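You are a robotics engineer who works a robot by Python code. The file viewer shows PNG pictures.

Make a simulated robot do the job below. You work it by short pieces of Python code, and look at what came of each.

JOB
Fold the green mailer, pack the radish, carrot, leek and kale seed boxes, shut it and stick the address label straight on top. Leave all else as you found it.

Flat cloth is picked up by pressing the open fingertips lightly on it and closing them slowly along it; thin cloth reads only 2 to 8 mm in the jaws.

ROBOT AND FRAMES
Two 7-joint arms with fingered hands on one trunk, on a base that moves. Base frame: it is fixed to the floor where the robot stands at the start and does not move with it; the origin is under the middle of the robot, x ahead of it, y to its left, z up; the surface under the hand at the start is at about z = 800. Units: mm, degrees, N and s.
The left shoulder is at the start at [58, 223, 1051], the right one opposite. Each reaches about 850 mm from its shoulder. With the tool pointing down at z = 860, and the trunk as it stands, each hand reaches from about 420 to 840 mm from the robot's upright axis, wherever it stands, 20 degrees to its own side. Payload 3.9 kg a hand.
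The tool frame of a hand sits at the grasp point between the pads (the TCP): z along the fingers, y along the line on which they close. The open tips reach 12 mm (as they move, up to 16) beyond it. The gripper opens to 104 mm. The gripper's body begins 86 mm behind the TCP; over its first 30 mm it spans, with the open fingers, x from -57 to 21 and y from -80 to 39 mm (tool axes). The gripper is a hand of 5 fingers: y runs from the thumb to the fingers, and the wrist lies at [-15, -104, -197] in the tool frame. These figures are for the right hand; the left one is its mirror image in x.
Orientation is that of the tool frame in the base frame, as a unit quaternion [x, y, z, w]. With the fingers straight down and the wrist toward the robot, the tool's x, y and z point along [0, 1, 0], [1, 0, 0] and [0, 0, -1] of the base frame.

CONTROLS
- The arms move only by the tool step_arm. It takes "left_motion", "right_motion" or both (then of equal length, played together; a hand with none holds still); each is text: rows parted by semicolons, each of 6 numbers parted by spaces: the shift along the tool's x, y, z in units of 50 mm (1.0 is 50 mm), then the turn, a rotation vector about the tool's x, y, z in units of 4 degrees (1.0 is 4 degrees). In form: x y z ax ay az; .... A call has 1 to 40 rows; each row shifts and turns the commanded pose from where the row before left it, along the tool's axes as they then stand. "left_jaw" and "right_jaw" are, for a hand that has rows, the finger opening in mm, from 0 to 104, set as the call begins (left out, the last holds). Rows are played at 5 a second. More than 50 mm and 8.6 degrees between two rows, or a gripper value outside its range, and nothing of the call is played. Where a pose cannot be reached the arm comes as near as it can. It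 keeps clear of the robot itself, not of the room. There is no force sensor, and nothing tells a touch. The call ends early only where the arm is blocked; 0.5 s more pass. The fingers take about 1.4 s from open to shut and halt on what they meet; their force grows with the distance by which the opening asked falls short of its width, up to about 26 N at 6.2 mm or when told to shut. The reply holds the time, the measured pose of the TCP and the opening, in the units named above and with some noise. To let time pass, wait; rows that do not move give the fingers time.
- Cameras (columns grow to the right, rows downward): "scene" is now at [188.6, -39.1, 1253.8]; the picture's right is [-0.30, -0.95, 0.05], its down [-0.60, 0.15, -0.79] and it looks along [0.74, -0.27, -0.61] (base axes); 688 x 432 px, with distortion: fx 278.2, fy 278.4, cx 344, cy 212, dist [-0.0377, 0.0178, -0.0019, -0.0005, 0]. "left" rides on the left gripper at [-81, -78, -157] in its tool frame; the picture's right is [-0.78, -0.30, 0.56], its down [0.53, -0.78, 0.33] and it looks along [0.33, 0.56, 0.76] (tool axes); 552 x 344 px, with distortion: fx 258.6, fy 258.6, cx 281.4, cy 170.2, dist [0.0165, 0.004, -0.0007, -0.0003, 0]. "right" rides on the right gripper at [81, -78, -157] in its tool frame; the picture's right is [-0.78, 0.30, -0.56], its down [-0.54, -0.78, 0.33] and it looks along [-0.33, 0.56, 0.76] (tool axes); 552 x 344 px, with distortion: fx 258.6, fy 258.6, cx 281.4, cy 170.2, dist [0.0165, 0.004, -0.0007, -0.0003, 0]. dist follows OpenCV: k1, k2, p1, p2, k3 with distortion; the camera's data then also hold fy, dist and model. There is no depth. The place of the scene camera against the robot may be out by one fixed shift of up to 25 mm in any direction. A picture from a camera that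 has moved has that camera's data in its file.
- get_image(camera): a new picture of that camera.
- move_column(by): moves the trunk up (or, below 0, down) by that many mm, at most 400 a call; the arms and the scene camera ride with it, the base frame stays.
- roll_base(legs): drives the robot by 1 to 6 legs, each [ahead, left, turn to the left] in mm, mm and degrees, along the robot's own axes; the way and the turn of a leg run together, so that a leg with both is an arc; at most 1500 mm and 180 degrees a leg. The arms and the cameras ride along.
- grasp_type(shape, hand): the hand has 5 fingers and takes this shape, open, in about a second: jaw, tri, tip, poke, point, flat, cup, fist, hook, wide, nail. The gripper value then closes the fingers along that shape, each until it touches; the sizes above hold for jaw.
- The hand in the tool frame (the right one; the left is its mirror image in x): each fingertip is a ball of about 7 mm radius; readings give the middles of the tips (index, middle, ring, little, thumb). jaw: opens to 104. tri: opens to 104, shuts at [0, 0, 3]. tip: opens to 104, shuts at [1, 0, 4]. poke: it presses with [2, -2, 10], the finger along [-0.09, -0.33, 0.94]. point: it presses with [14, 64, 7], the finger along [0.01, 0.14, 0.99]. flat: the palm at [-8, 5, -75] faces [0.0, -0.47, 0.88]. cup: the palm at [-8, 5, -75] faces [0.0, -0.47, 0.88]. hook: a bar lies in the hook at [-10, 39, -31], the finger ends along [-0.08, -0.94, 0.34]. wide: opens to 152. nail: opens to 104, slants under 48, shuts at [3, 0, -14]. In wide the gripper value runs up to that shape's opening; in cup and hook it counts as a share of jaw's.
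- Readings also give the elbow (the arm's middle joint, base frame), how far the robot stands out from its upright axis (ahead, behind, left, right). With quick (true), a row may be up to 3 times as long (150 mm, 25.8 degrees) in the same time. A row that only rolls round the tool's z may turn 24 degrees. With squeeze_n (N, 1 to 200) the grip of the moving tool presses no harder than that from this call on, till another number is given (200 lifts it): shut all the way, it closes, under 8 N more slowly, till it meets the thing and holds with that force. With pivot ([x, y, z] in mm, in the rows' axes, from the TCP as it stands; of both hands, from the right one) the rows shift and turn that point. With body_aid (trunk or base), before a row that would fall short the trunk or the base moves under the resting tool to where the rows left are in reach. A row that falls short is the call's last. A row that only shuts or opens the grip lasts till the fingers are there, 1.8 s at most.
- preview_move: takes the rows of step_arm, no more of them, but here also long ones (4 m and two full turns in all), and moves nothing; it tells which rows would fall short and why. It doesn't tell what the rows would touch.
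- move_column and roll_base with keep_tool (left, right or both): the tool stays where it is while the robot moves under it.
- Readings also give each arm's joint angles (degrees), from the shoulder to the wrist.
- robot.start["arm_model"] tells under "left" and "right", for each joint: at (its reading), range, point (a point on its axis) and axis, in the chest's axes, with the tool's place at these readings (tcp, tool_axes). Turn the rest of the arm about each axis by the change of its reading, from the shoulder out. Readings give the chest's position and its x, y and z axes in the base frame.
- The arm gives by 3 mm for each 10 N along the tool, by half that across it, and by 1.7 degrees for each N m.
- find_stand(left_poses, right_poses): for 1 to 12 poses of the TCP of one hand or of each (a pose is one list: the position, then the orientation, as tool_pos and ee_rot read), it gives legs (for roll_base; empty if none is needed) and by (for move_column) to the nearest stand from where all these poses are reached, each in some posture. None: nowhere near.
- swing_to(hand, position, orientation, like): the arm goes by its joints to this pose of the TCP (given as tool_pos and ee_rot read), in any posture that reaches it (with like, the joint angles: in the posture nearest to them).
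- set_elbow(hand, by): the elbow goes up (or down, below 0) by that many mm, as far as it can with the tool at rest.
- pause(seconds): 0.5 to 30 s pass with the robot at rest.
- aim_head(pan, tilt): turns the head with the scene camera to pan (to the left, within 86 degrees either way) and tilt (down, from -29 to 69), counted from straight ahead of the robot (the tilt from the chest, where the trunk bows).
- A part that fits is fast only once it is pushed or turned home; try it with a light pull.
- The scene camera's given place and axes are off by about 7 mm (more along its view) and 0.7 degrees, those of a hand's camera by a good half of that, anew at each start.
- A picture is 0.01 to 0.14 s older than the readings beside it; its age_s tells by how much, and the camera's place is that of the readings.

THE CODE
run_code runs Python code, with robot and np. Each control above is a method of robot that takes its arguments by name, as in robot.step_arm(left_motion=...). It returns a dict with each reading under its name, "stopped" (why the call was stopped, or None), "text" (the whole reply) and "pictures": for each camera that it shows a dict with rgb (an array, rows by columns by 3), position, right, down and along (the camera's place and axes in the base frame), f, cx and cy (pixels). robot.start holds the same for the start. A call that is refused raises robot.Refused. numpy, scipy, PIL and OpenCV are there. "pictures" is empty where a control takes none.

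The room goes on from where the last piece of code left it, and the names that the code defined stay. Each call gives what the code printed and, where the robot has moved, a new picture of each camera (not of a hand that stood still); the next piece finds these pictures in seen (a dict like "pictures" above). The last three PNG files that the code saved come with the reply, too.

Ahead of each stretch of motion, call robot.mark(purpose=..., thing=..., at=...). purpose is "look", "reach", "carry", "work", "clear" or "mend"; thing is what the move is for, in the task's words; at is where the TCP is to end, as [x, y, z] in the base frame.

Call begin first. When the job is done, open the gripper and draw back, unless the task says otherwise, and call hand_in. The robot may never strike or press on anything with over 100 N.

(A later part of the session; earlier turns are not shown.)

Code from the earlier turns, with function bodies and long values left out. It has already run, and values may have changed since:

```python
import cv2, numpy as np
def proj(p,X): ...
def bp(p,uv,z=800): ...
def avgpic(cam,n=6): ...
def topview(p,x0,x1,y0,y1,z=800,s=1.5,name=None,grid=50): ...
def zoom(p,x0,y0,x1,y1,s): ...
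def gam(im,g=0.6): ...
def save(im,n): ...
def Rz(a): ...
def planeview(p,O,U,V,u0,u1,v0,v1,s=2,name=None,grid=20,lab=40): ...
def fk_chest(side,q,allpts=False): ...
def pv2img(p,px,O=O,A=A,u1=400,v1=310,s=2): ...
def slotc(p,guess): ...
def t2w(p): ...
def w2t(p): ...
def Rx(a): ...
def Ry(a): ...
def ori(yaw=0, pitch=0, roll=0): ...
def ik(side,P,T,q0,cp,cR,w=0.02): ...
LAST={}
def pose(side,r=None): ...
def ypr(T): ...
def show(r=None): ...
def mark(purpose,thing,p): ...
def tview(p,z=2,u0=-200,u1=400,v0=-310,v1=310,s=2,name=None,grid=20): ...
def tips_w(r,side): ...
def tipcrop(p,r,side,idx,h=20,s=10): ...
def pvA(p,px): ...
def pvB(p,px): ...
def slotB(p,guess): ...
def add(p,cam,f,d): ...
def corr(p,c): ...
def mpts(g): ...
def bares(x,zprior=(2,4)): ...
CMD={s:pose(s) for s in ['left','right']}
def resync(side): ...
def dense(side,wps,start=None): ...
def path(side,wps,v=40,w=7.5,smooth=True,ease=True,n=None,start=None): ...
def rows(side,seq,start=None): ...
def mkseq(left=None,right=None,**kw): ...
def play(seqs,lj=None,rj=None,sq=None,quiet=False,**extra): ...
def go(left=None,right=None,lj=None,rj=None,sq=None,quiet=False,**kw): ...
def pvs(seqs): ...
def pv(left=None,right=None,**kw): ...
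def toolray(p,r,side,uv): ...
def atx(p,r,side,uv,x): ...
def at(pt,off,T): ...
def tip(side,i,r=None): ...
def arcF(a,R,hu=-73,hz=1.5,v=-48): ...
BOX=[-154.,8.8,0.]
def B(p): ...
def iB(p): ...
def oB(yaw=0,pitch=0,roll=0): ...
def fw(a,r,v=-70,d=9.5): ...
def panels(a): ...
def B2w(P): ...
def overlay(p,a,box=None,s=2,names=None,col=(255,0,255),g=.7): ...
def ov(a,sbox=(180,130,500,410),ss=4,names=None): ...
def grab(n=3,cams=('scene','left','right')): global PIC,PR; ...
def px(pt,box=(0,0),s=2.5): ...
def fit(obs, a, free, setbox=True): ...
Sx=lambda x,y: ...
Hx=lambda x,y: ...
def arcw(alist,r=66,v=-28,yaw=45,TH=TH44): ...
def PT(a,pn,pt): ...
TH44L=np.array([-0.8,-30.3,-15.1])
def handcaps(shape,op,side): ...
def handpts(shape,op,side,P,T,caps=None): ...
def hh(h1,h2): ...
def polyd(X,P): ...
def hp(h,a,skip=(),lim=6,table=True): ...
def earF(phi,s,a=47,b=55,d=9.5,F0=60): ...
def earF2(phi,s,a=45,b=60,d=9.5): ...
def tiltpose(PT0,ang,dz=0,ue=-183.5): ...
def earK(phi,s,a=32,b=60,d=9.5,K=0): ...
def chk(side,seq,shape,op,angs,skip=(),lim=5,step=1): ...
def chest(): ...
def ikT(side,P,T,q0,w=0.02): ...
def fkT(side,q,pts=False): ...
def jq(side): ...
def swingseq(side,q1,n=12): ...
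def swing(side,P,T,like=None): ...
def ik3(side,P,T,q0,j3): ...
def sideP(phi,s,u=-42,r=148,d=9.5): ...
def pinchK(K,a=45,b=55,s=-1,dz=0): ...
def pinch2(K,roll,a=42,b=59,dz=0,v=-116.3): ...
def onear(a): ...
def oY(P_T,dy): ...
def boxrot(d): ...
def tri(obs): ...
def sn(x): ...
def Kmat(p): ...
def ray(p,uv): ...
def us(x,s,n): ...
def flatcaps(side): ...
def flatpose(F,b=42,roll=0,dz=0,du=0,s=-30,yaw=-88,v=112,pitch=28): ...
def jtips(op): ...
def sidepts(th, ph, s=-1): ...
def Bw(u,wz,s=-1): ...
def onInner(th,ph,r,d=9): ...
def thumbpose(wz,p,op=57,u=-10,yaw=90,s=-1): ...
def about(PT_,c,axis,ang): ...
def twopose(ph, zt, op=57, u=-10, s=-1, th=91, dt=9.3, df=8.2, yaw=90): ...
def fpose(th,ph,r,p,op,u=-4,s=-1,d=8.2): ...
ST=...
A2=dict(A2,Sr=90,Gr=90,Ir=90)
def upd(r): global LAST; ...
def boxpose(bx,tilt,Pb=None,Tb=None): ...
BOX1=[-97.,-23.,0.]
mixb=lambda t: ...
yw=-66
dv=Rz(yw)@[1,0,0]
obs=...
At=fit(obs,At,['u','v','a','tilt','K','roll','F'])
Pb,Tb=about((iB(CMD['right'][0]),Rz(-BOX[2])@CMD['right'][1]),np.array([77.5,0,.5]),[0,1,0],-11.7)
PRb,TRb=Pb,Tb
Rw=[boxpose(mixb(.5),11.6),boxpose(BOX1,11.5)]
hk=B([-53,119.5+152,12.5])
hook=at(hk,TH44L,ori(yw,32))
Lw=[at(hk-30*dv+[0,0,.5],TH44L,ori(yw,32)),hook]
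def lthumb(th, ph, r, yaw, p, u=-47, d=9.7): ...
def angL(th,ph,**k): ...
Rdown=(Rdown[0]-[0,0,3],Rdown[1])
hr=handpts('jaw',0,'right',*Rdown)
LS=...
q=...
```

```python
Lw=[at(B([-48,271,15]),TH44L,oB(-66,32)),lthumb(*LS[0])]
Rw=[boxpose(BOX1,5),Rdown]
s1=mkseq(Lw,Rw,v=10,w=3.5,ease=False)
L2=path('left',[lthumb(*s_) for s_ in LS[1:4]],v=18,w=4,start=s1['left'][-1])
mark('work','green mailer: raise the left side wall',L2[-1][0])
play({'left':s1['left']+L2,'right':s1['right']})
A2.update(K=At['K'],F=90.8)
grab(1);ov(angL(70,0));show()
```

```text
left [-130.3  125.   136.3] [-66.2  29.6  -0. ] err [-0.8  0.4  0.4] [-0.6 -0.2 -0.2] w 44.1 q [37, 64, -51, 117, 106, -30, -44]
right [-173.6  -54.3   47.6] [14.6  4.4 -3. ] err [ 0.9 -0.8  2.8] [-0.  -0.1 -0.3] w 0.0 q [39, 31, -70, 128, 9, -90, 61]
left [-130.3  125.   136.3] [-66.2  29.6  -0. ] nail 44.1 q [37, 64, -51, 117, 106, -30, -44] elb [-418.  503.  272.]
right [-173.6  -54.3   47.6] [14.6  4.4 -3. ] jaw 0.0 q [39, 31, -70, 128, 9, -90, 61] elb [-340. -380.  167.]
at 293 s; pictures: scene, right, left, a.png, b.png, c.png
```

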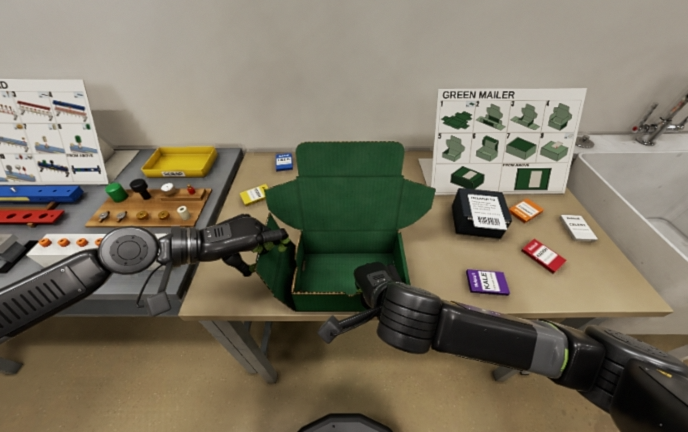

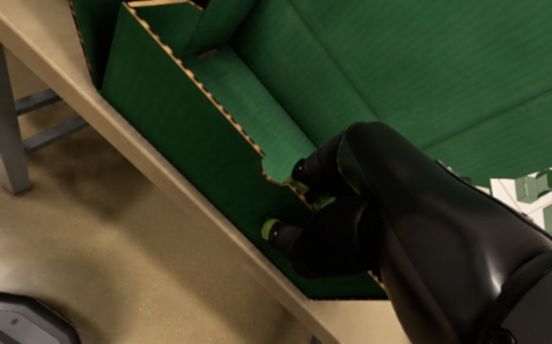

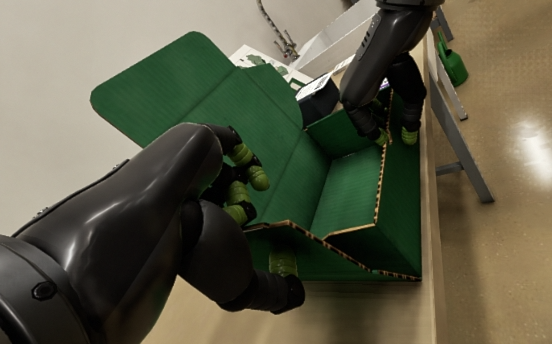

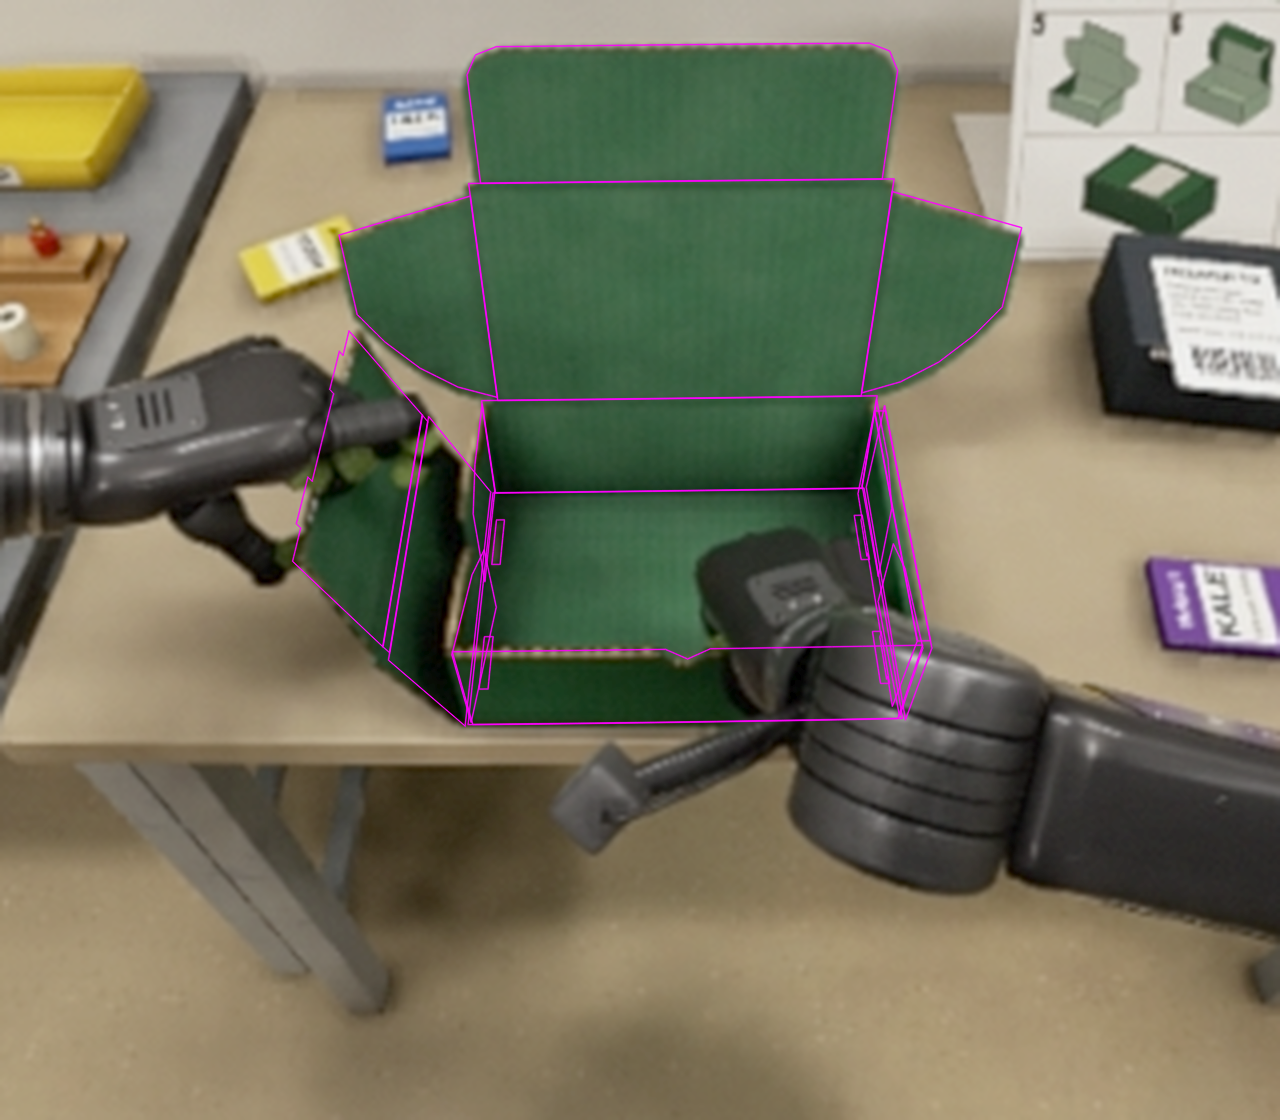

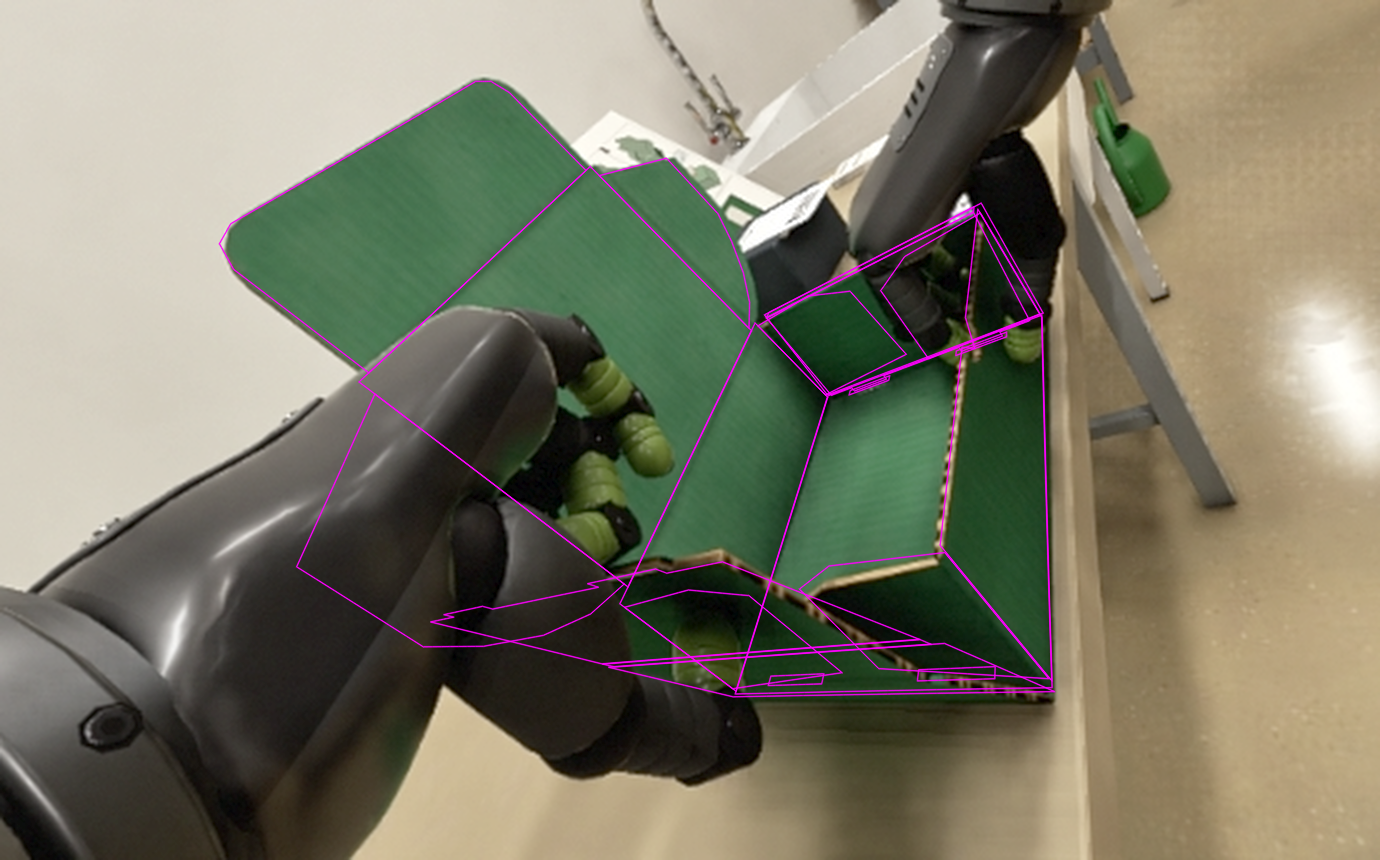

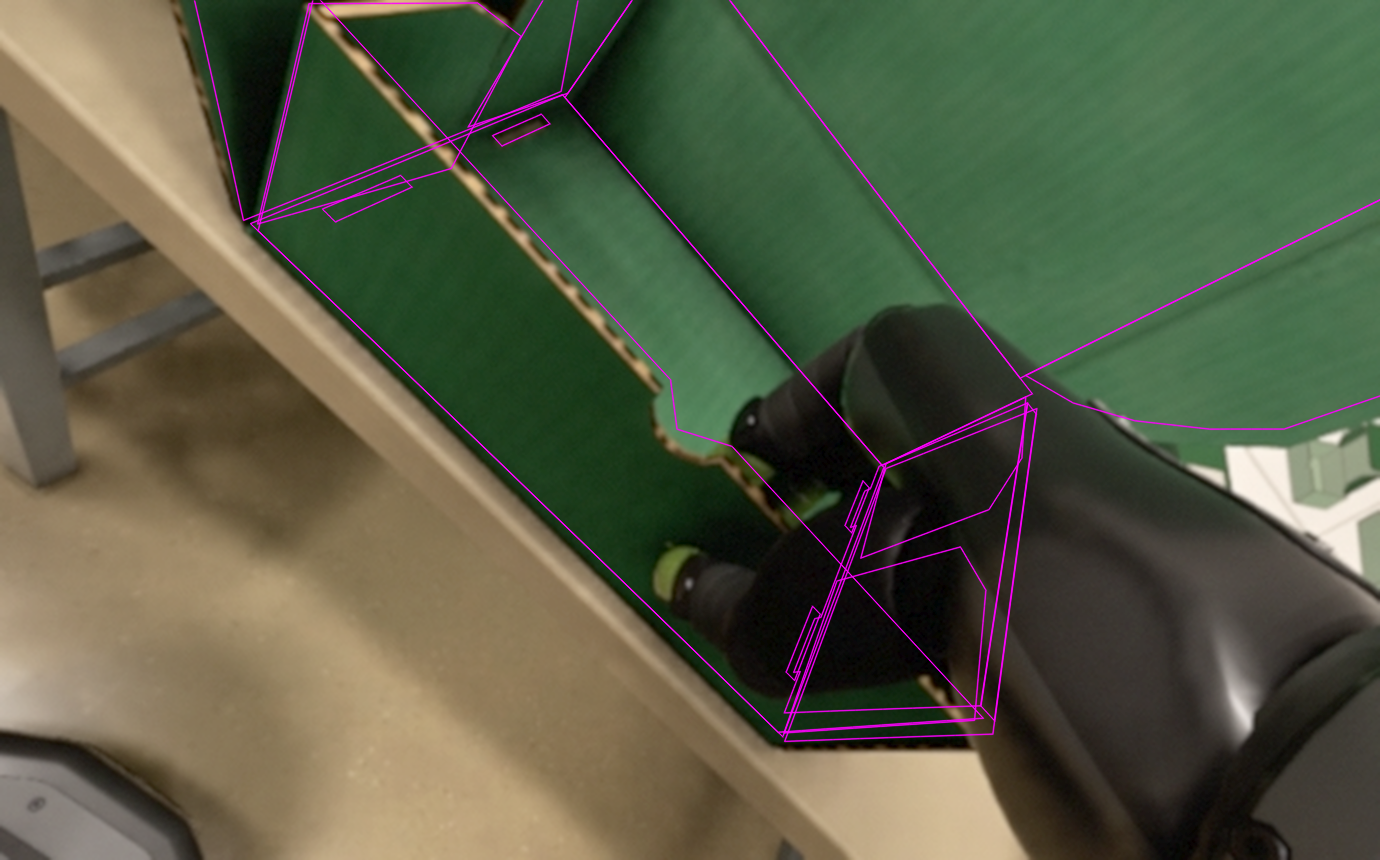

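```python
LS2=[(88,6,55,-66,26),(91,27,53,-66,22),(91,52,50.5,-66,17),(91,77,48,-66,12),(91,102,45.5,-66,6)]
Lw=[lthumb(*s_) for s_ in LS2]
mark('work','green mailer: crease the left wall top',Lw[-1][0])
go(Lw,v=16,w=4)
grab(1);ov(angL(91,102));show()
```

```text
left [-130.3   13.8   78. ] [-66.1   6.    0. ] err [ 0.1 -1.   4.1] [ 0.  -0.  -0.1] w 44.1 q [54, 38, -68, 112, 61, -55, 1]
left [-130.3   13.8   78. ] [-66.1   6.    0. ] nail 44.1 q [54, 38, -68, 112, 61, -55, 1] elb [-301.  402.  230.]
right [-173.4  -54.7   47.4] [14.6  4.5 -2.9] jaw 0.0 q [39, 31, -70, 128, 9, -90, 61] elb [-339. -381.  162.]
at 296 s; pictures: scene, left, a.png, b.png, c.png
```

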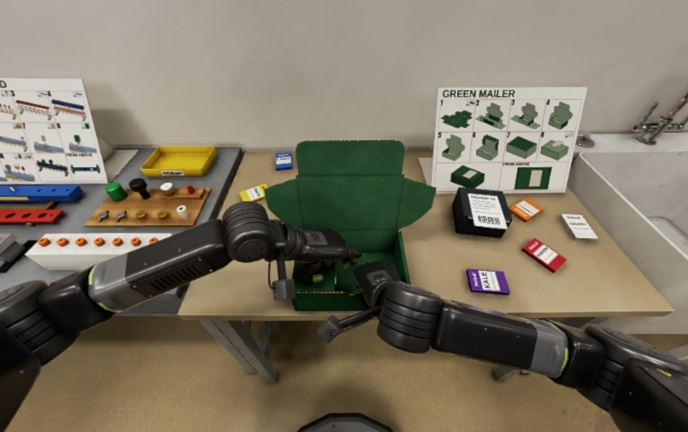

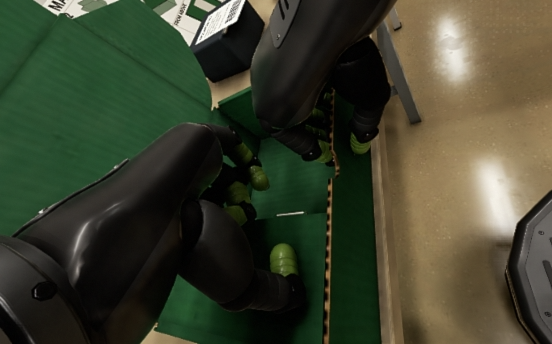

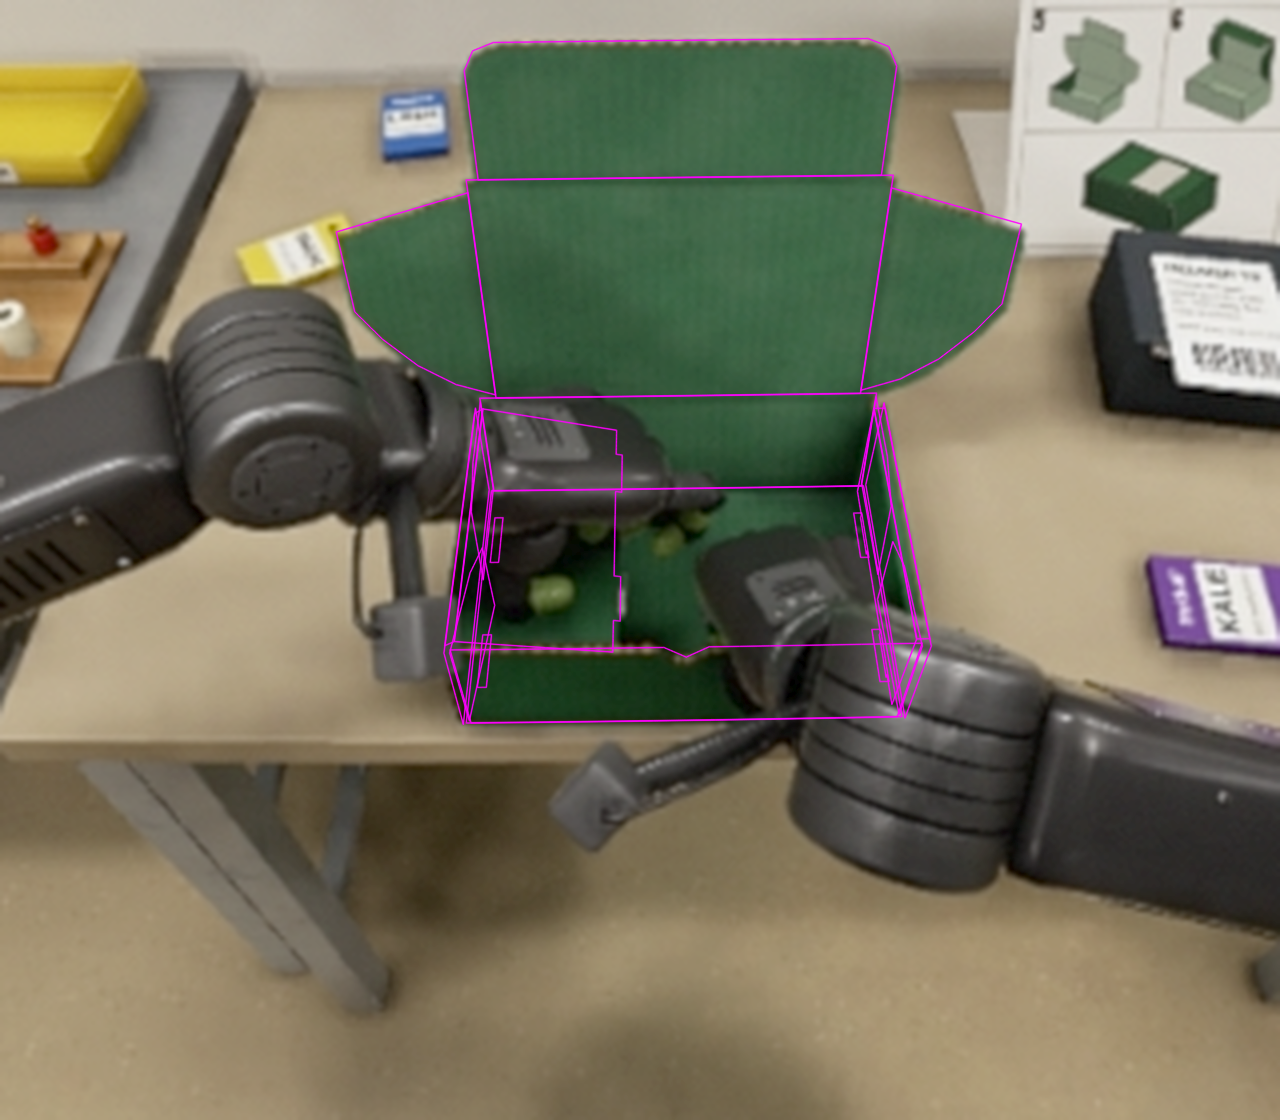

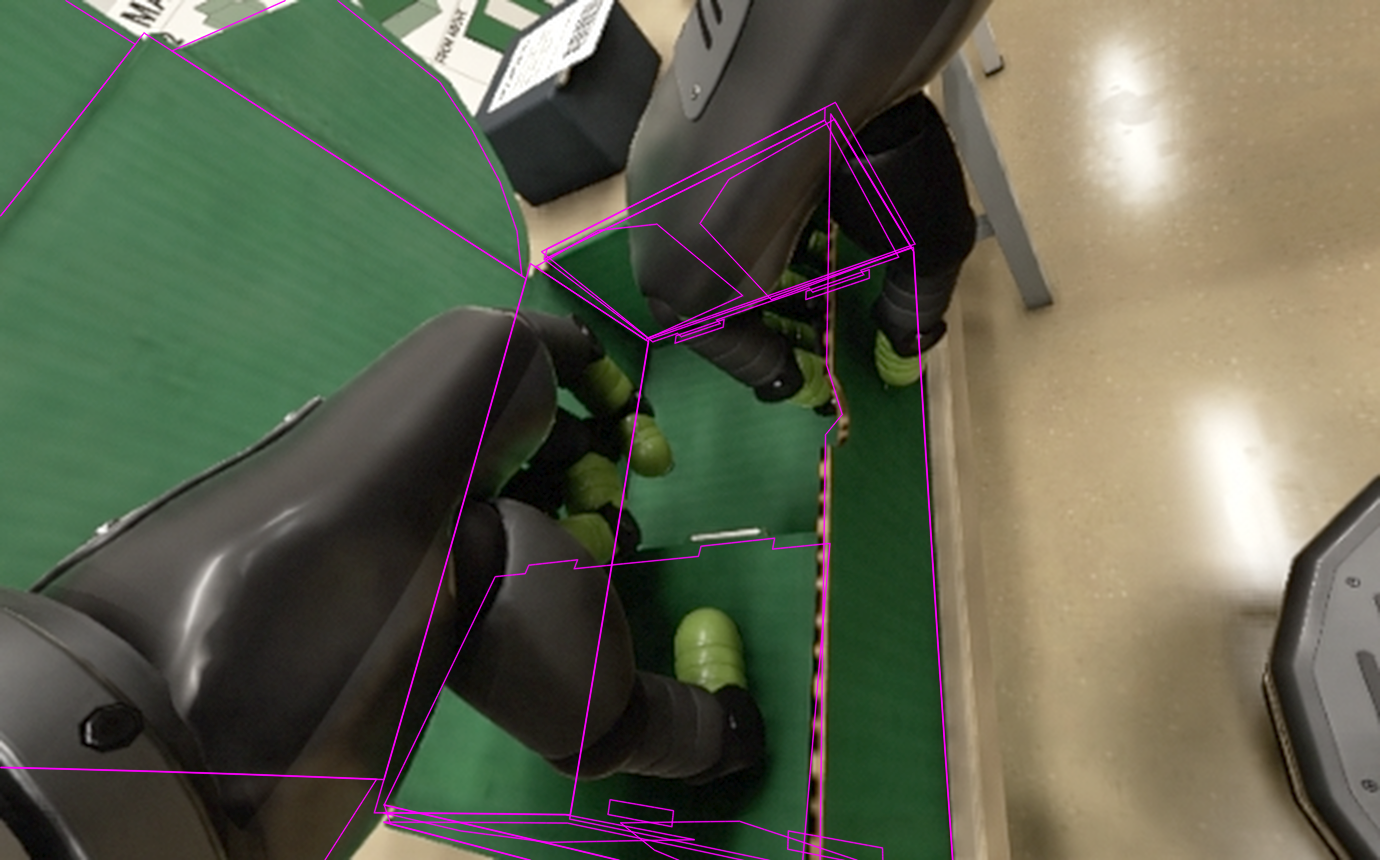

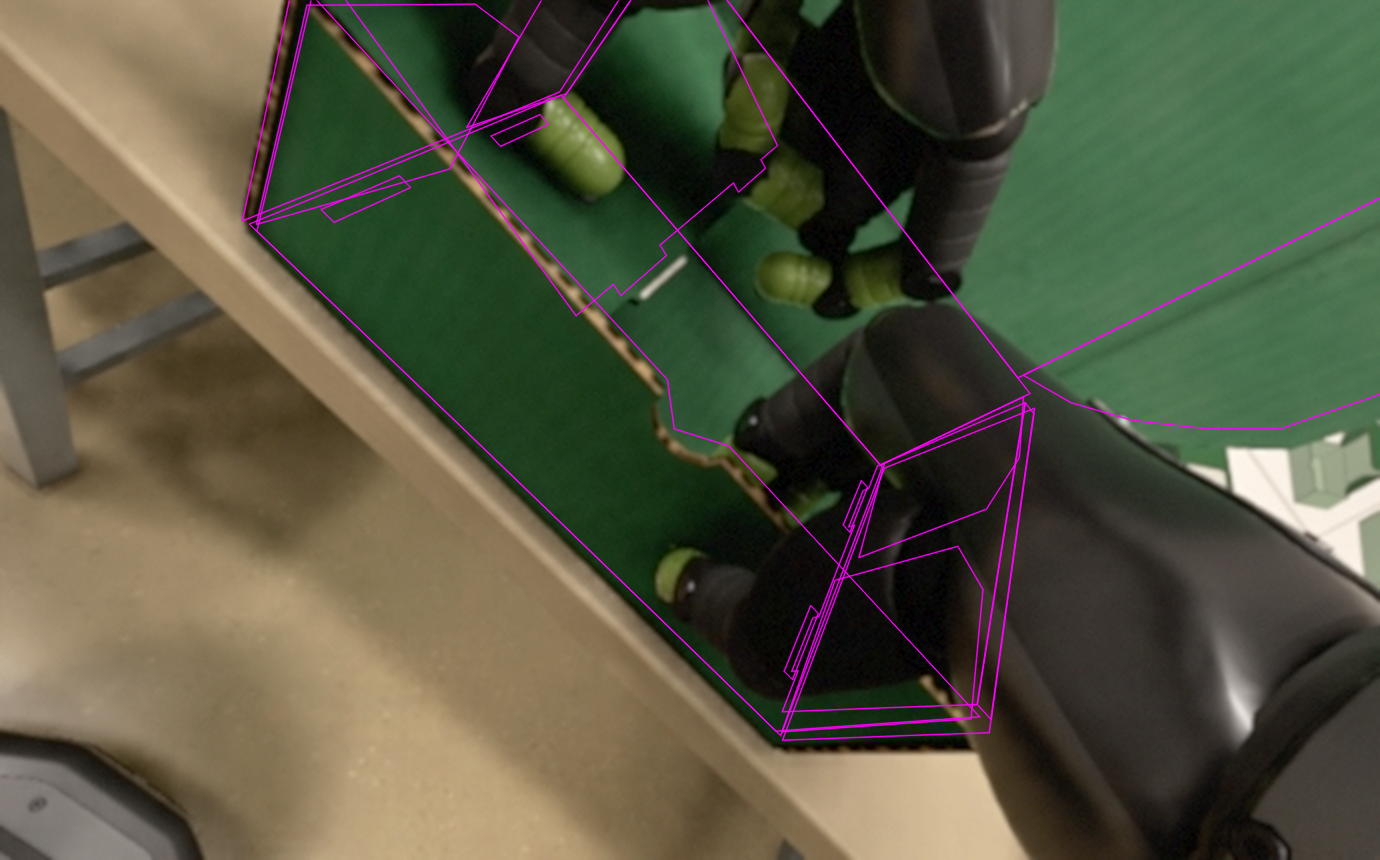

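```python
LR=[(91,80,48,-66,12),(86,68,50,-68,17),(67,60,53,-73,24),(48,55,55.5,-78,30)]
Lw=[lthumb(*s_) for s_ in LR]
Lw+=[at(Bw(-42,(88,131),1),TH44L,oB(-82,34)),at(Bw(-25,(128,112),1),TH44L,oB(-85,40))]
preR=at(Bw(-4,(90,136),1),[2.5,59,4],oB(-87,46));Lw.append(preR)
seq=path('left',Lw,v=24,w=5)
pvs({'left':seq})
q=np.array(LAST['left_joint angles'])
for i,(P,T) in enumerate(seq):
    q,e=ik3('left',P,T,q,q[2]);hl=handpts('nail',44,'left',P,T)
    th_=iB(P+T@TH44L)
    print(i,(th_-[0,119.5,0]).round(0),hp(hl,angL(45,55),lim=8) if i>5 else '',hp(hl,angL(40,46),lim=8) if i>6 else '',q.round(0),round(e,1),(P+T@[15,-104,-197]).round(0))
for s_ in ST:
    P,T=fpose(*s_,u=-4,s=1);q,e=ik3('left',P,T,q,q[2]);hl=handpts('jaw',s_[4],'left',P,T)
    print(s_,iB(P).round(0),fpose.t,hh(hl,hr),hp(hl,angL(*s_[:2]),lim=5),q.round(0),round(e,1),(P+T@[15,-104,-197]).round(0))
```

```text
13 rows: every row is in reach
left fingertips at the last pose, as now bent (base frame): [[591.0, 161.0, 927.0], [613.0, 204.0, 926.0], [631.0, 207.0, 929.0], [644.0, 210.0, 933.0], [601.0, 202.0, 885.0]]
0 [-47. -53.  93.]   [ 54.  39. -68. 113.  62. -52.   1.] 0.0 [-170.  141.  263.]
1 [-47. -51. 106.]   [ 55.  42. -68. 115.  63. -47.   1.] 0.0 [-174.  153.  268.]
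2 [-47. -38. 119.]   [ 55.  47. -68. 116.  70. -41.  -6.] 0.0 [-176.  179.  271.]
3 [-47. -16. 128.]   [ 55.  52. -68. 116.  82. -36. -18.] 0.0 [-173.  211.  272.]
4 [-47.   7. 131.]   [ 55.  57. -68. 115.  98. -33. -34.] 0.0 [-170.  244.  267.]
5 [-47.  32. 127.]   [ 54.  60. -68. 112. 115. -33. -54.] 0.0 [-166.  276.  255.]
6 [-47.  56. 124.] {('thT', 'Il'): -3}  [ 52.  63. -68. 109. 131. -36. -71.] 0.0 [-160.  308.  244.]
7 [-44.  79. 130.] {} {('thT', 'Il'): -1} [ 53.  65. -68. 105. 141. -42. -82.] 0.0 [-151.  336.  243.]
8 [-38. 101. 127.] {} {} [ 52.  66. -68. 100. 150. -49. -91.] 0.0 [-139.  365.  231.]
9 [-28. 121. 116.] {} {('idxT', 'Il'): 4} [ 51.  64. -68.  92. 155. -55. -98.] 0.0 [-126.  390.  211.]
10 [-20. 141. 104.] {} {} [  50.   63.  -68.   85.  159.  -62. -104.] 0.0 [-115.  415.  190.]
11 [-14. 157.  92.] {} {} [  49.   61.  -68.   78.  162.  -69. -108.] 0.0 [-106.  435.  170.]
12 [-11. 165.  85.] {} {} [  49.   59.  -68.   74.  163.  -72. -110.] 0.0 [-102.  445.  158.]
(45, 58, 66, 50, 68) [ -6. 201. 102.] [106.4  69.1] (175, 'idxT', 'palm') {('idxT', 'Il'): 0, ('midT', 'Il'): 0, ('ringT', 'Il'): 4} [  49.   54.  -68.   75.  164.  -70. -109.] 0.0 [-89. 396. 149.]
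(60, 60, 65, 45, 68) [ -6. 166. 113.] [74.5 81.4] (140, 'idxT', 'palm') {('idxT', 'Il'): 0, ('midT', 'Il'): 0, ('ringT', 'Il'): 4} [  51.   54.  -68.   82.  157.  -62. -102.] 0.0 [-89. 356. 178.]
(76, 63, 63.5, 39, 68) [ -6. 129. 112.] [40.1 83.5] (102, 'idxT', 'palm') {('idxT', 'Il'): 0, ('midT', 'Il'): 0, ('ringT', 'Il'): 4} [ 53.  51. -68.  88. 147. -54. -93.] 0.0 [-89. 311. 199.]
(91, 67, 62, 33, 68) [ -6.  96. 100.] [10.5 75.1] (71, 'idxT', 'palm') {('thT', 'Sl'): 2, ('thT', 'Gl'): 5, ('idxT', 'Il'): 0, ('midT', 'Il'): 0, ('ringT', 'Il'): 4} [ 54.  48. -68.  91. 135. -50. -82.] 0.0 [-89. 268. 208.]
(91, 80, 61, 26, 68) [-6. 93. 91.] [10.1 70.4] (66, 'idxT', 'idx') {('thT', 'Sl'): 2, ('idxT', 'Il'): 0, ('midT', 'Il'): 0, ('ringT', 'Il'): 4} [ 56.  46. -68.  93. 124. -50. -72.] 0.0 [-89. 250. 222.]
(91, 92, 60, 23, 68) [-6. 92. 80.] [10.  61.2] (62, 'idxT', 'idx') {('thT', 'Sl'): 2, ('idxT', 'Il'): 0, ('midT', 'Il'): 0, ('ringT', 'Il'): 4} [ 55.  45. -68.  92. 119. -51. -69.] 0.0 [-89. 242. 220.]
(91, 105, 58.5, 24, 68) [-6. 93. 65.] [10.8 46.1] (61, 'idxT', 'idx') {('thT', 'Sl'): 2, ('idxT', 'Il'): 1, ('midT', 'Il'): 1, ('ringT', 'Il'): 4} [ 54.  45. -68.  91. 121. -50. -72.] 0.0 [-88. 245. 203.]
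(91, 122, 57, 21, 58) [-6. 95. 52.] [ 8.7 36.9] (66, 'idx', 'idx') {('thT', 'Sl'): 0, ('idxT', 'Il'): 1, ('midT', 'Il'): 1, ('ringT', 'Il'): 3} [ 53.  44. -68.  90. 116. -51. -70.] 0.0 [-89. 240. 199.]
(91, 139, 55.5, 13, 44) [-6. 99. 45.] [ 7.8 35.8] (69, 'idx', 'idx') {('thT', 'Sl'): -1, ('idxT', 'Il'): 1, ('midT', 'Il'): 1, ('ringT', 'Il'): 2} [ 55.  42. -68.  92. 105. -54. -60.] 0.0 [-89. 222. 213.]
(91, 156, 54, 4, 30) [ -6. 105.  40.] [ 8.  35.7] (70, 'idx', 'idx') {('thT', 'Sl'): -1, ('idxT', 'Il'): 1, ('midT', 'Il'): 1, ('ringT', 'Il'): 2} [ 56.  40. -68.  93.  94. -59. -50.] 0.0 [-88. 200. 229.]
(90.5, 179.5, 52, 0, 9) [ -6. 115.  34.] [ 8.  32.1] (82, 'idx', 'idx') {('idxT', 'eFl'): -2, ('midT', 'eFl'): 3, ('midT', 'eKl'): 4, ('ringT', 'eKl'): 4, ('litT', 'eKl'): 4, ('thT', 'Sl'): -1, ('idxT', 'Il'): 1, ('midT', 'Il'): 1, ('ringT', 'Il'): 1, ('litT', 'Il'): 1} [ 57.  40. -68.  94.  90. -62. -48.] 0.0 [-88. 196. 231.]
at 296 s; pictures: scene
```

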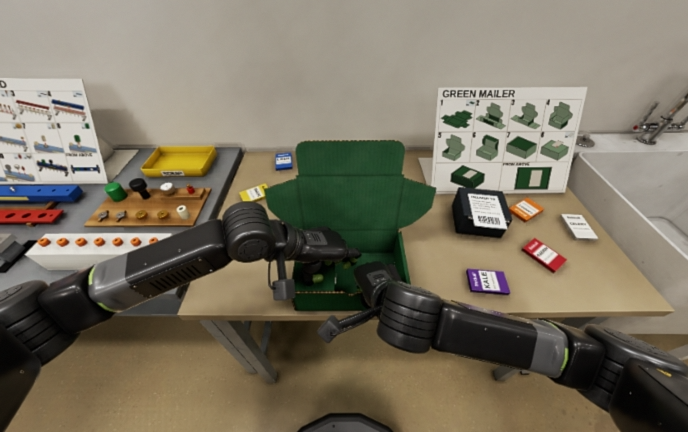

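```python
Lw[-2]=at(Bw(-25,(128,118),1),TH44L,oB(-85,40))
mark('reach','green mailer: left inner wall, to roll it in',preR[0])
go(Lw,v=22,w=5)
upd(robot.grasp_type(shape='jaw',hand='left'))
grab(1);ov(angL(45,55));show()
```

```text
left [-106.3  229.5   96.8] [-87.1  46.4   0.3] err [-0.5 -0.6  0.5] [-0.4 -0.2  0.1] w 43.3 q [33, 52, -39, 73, 145, -78, -99]
left [-106.2  229.3   96.7] [-87.1  46.4   0.3] jaw 94.2 q [33, 52, -39, 73, 145, -78, -99] elb [-399.  471.  220.]
right [-173.4  -54.4   47.3] [14.6  4.4 -2.9] jaw 0.1 q [39, 31, -70, 128, 9, -90, 61] elb [-340. -378.  162.]
at 301 s; pictures: scene, left, a.png, b.png, c.png
```

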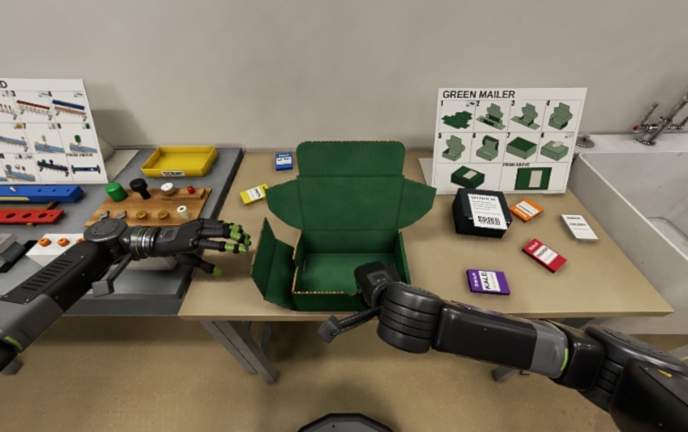

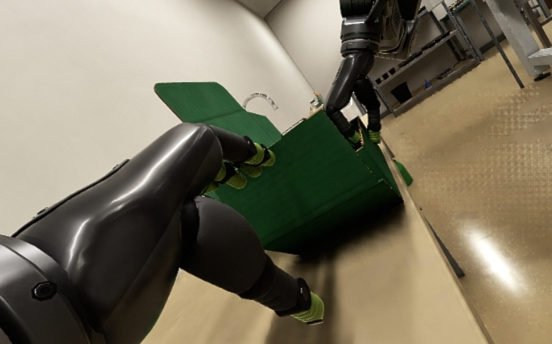

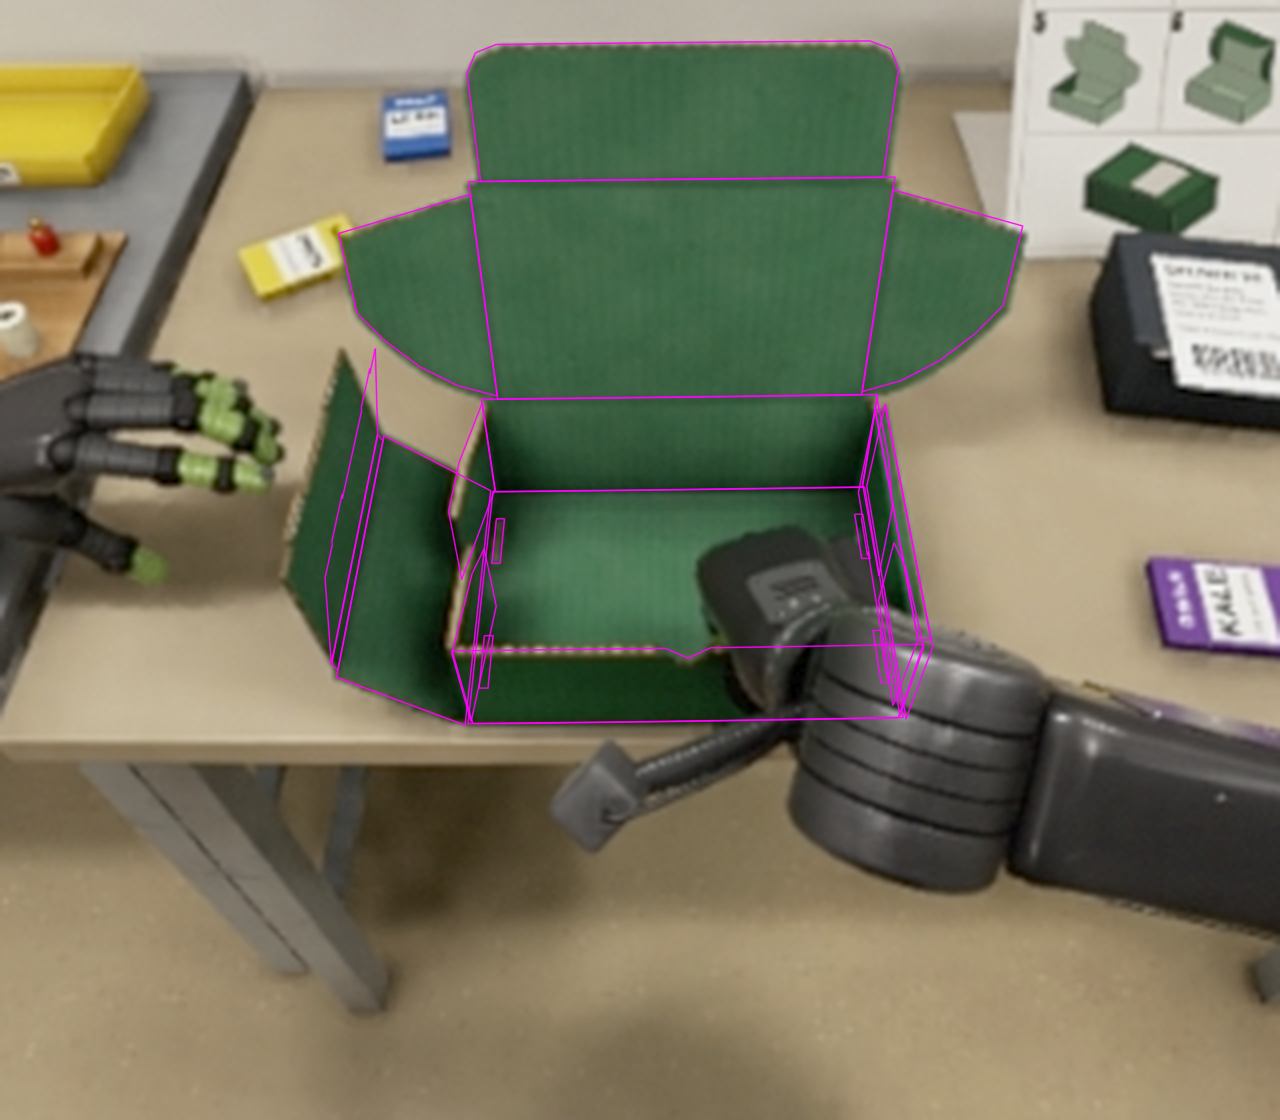

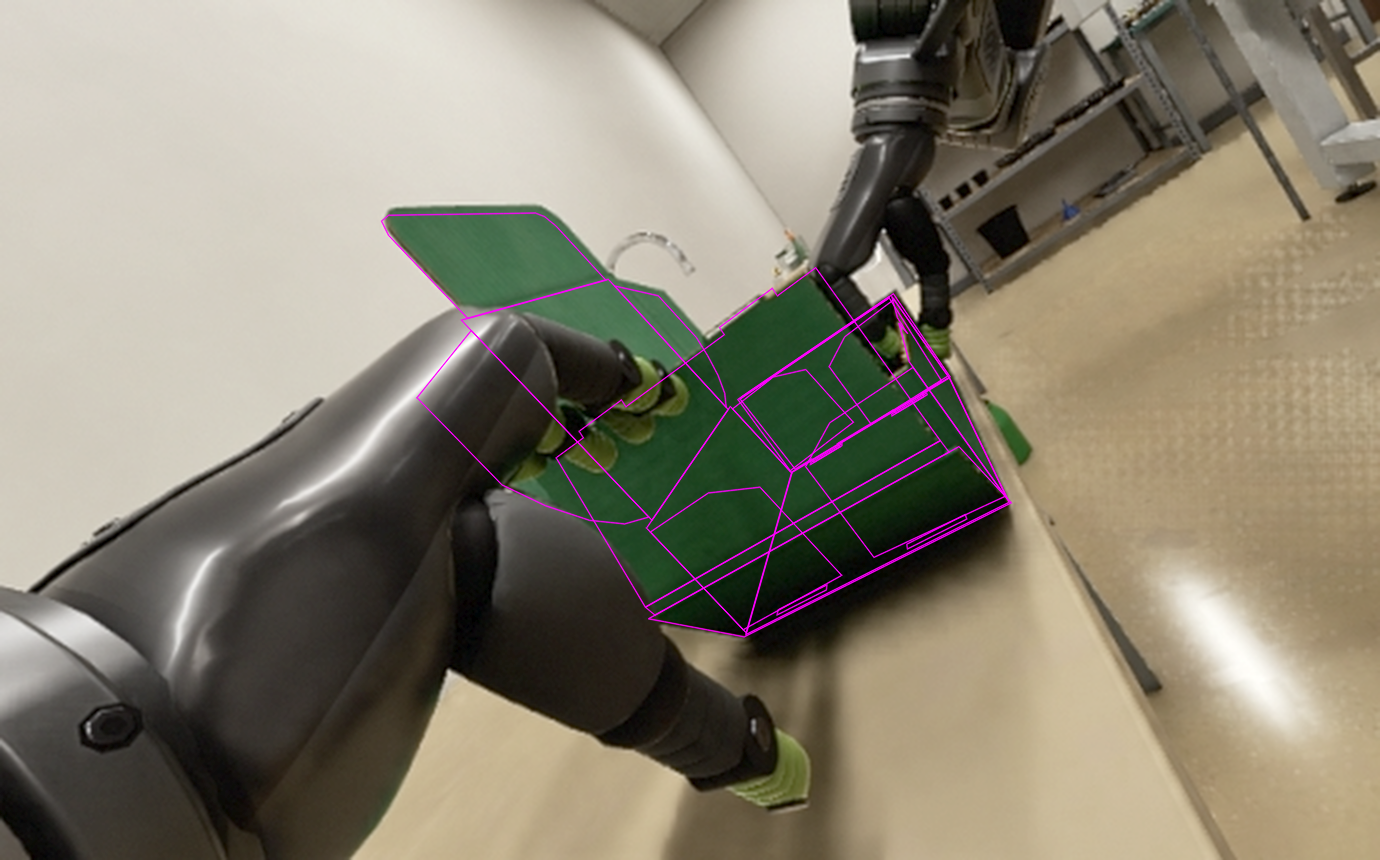

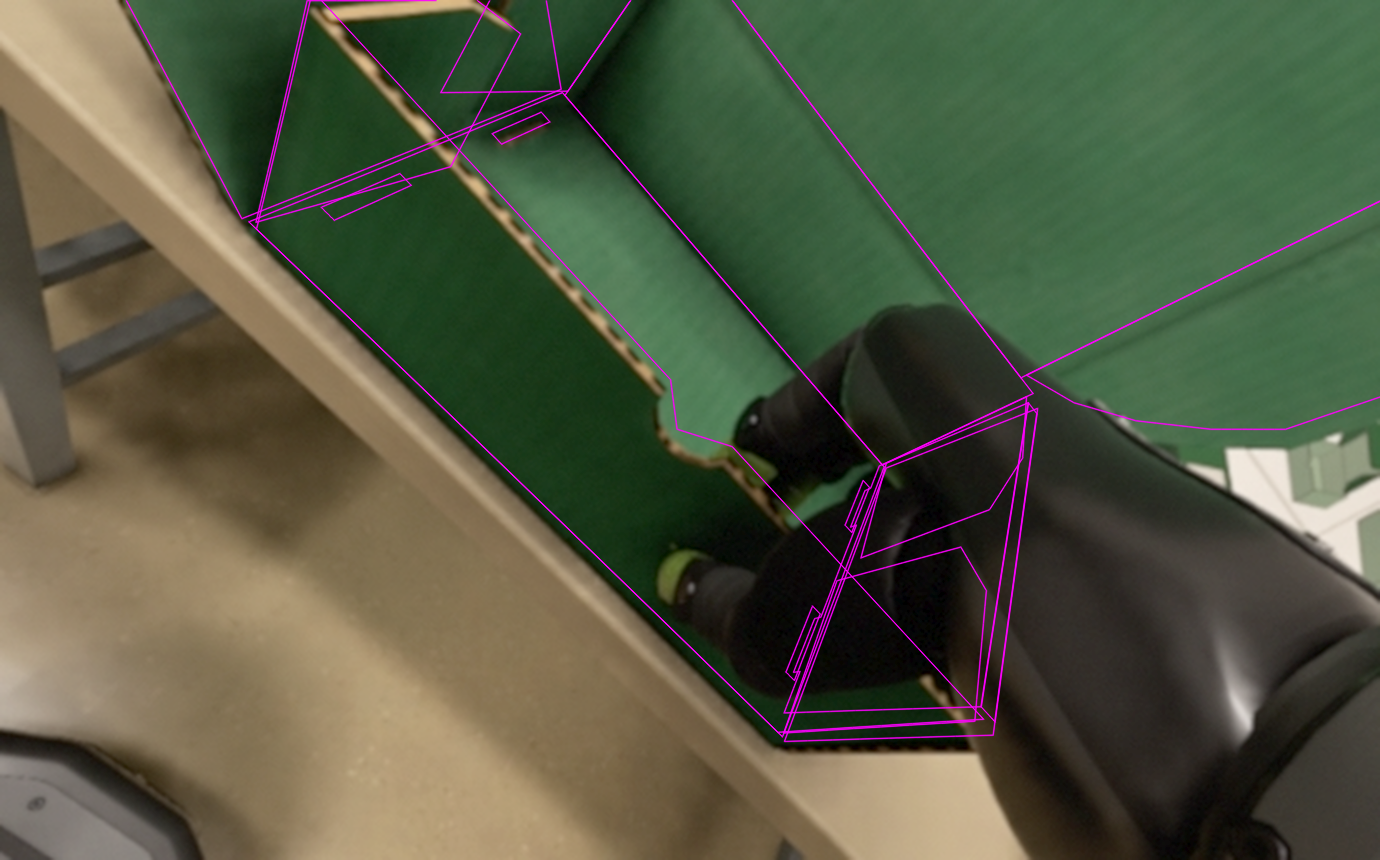

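```python
a_=fit([('scene','Il',(-70.6,285.5),Sx(283,578)),('scene','Il',(70.6,285.5),Sx(342,349)),('scene','Sl',(-77.3,200.5),Sx(336,678)),('scene','Sl',(77.3,200.5),Sx(383,436))],dict(angL(45,42),Gl=21),['Sl','Il'])
SL=[(45,42,67.5,49,68),(60,49,66,45,68),(76,57,64,39,68),(91,67,62,33,68)]+ST[4:7]
first=fpose(45,42,67.5,48,68,-4,1,d=16)
Lw=[first]+[fpose(*s_,u=-4,s=1) for s_ in SL]
seq=path('left',[first],v=14,w=4,n=3,ease=False);seq+=path('left',Lw[1:],v=14,w=3.5,start=seq[-1])
Rp=(CMD['right'][0]-[0,0,1],CMD['right'][1])
pvs({'left':seq})
mark('work','green mailer: roll the left inner wall in',Lw[-1][0])
play({'left':seq,'right':[Rp]},lj=68)
grab(1);ov(angL(91,105));show()
```

```text
{'Sl': 44.4, 'Il': 22.2} res [ 0.3 -0.1 -0.3 -0.2 -0.2 -0.2 -0.1 -0.1]
19 rows: every row is in reach
left fingertips at the last pose, as now bent (base frame): [[525.0, -33.0, 887.0], [541.0, -37.0, 886.0], [558.0, -41.0, 888.0], [575.0, -36.0, 905.0], [564.0, 69.0, 839.0]]
left [-104.1   70.2   65.9] [-90.1  24.7  -0.1] err [-0.6 -0.1  0.7] [-0.7  0.1 -0.1] w 69.0 q [47, 42, -58, 90, 115, -55, -70]
right [-173.4  -54.4   47.2] [14.6  4.5 -2.7] err [ 1.1 -1.   3.4] [ 0.3 -0.1 -0.2] w 0.0 q [39, 31, -70, 128, 9, -90, 61]
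left [-104.1   70.2   65.9] [-90.1  24.7  -0.1] jaw 69.0 q [47, 42, -58, 90, 115, -55, -70] elb [-332.  425.  220.]
right [-173.4  -54.4   47.2] [14.6  4.5 -2.7] jaw 0.0 q [39, 31, -70, 128, 9, -90, 61] elb [-340. -378.  162.]
at 305 s; pictures: scene, left, a.png, b.png, c.png
```

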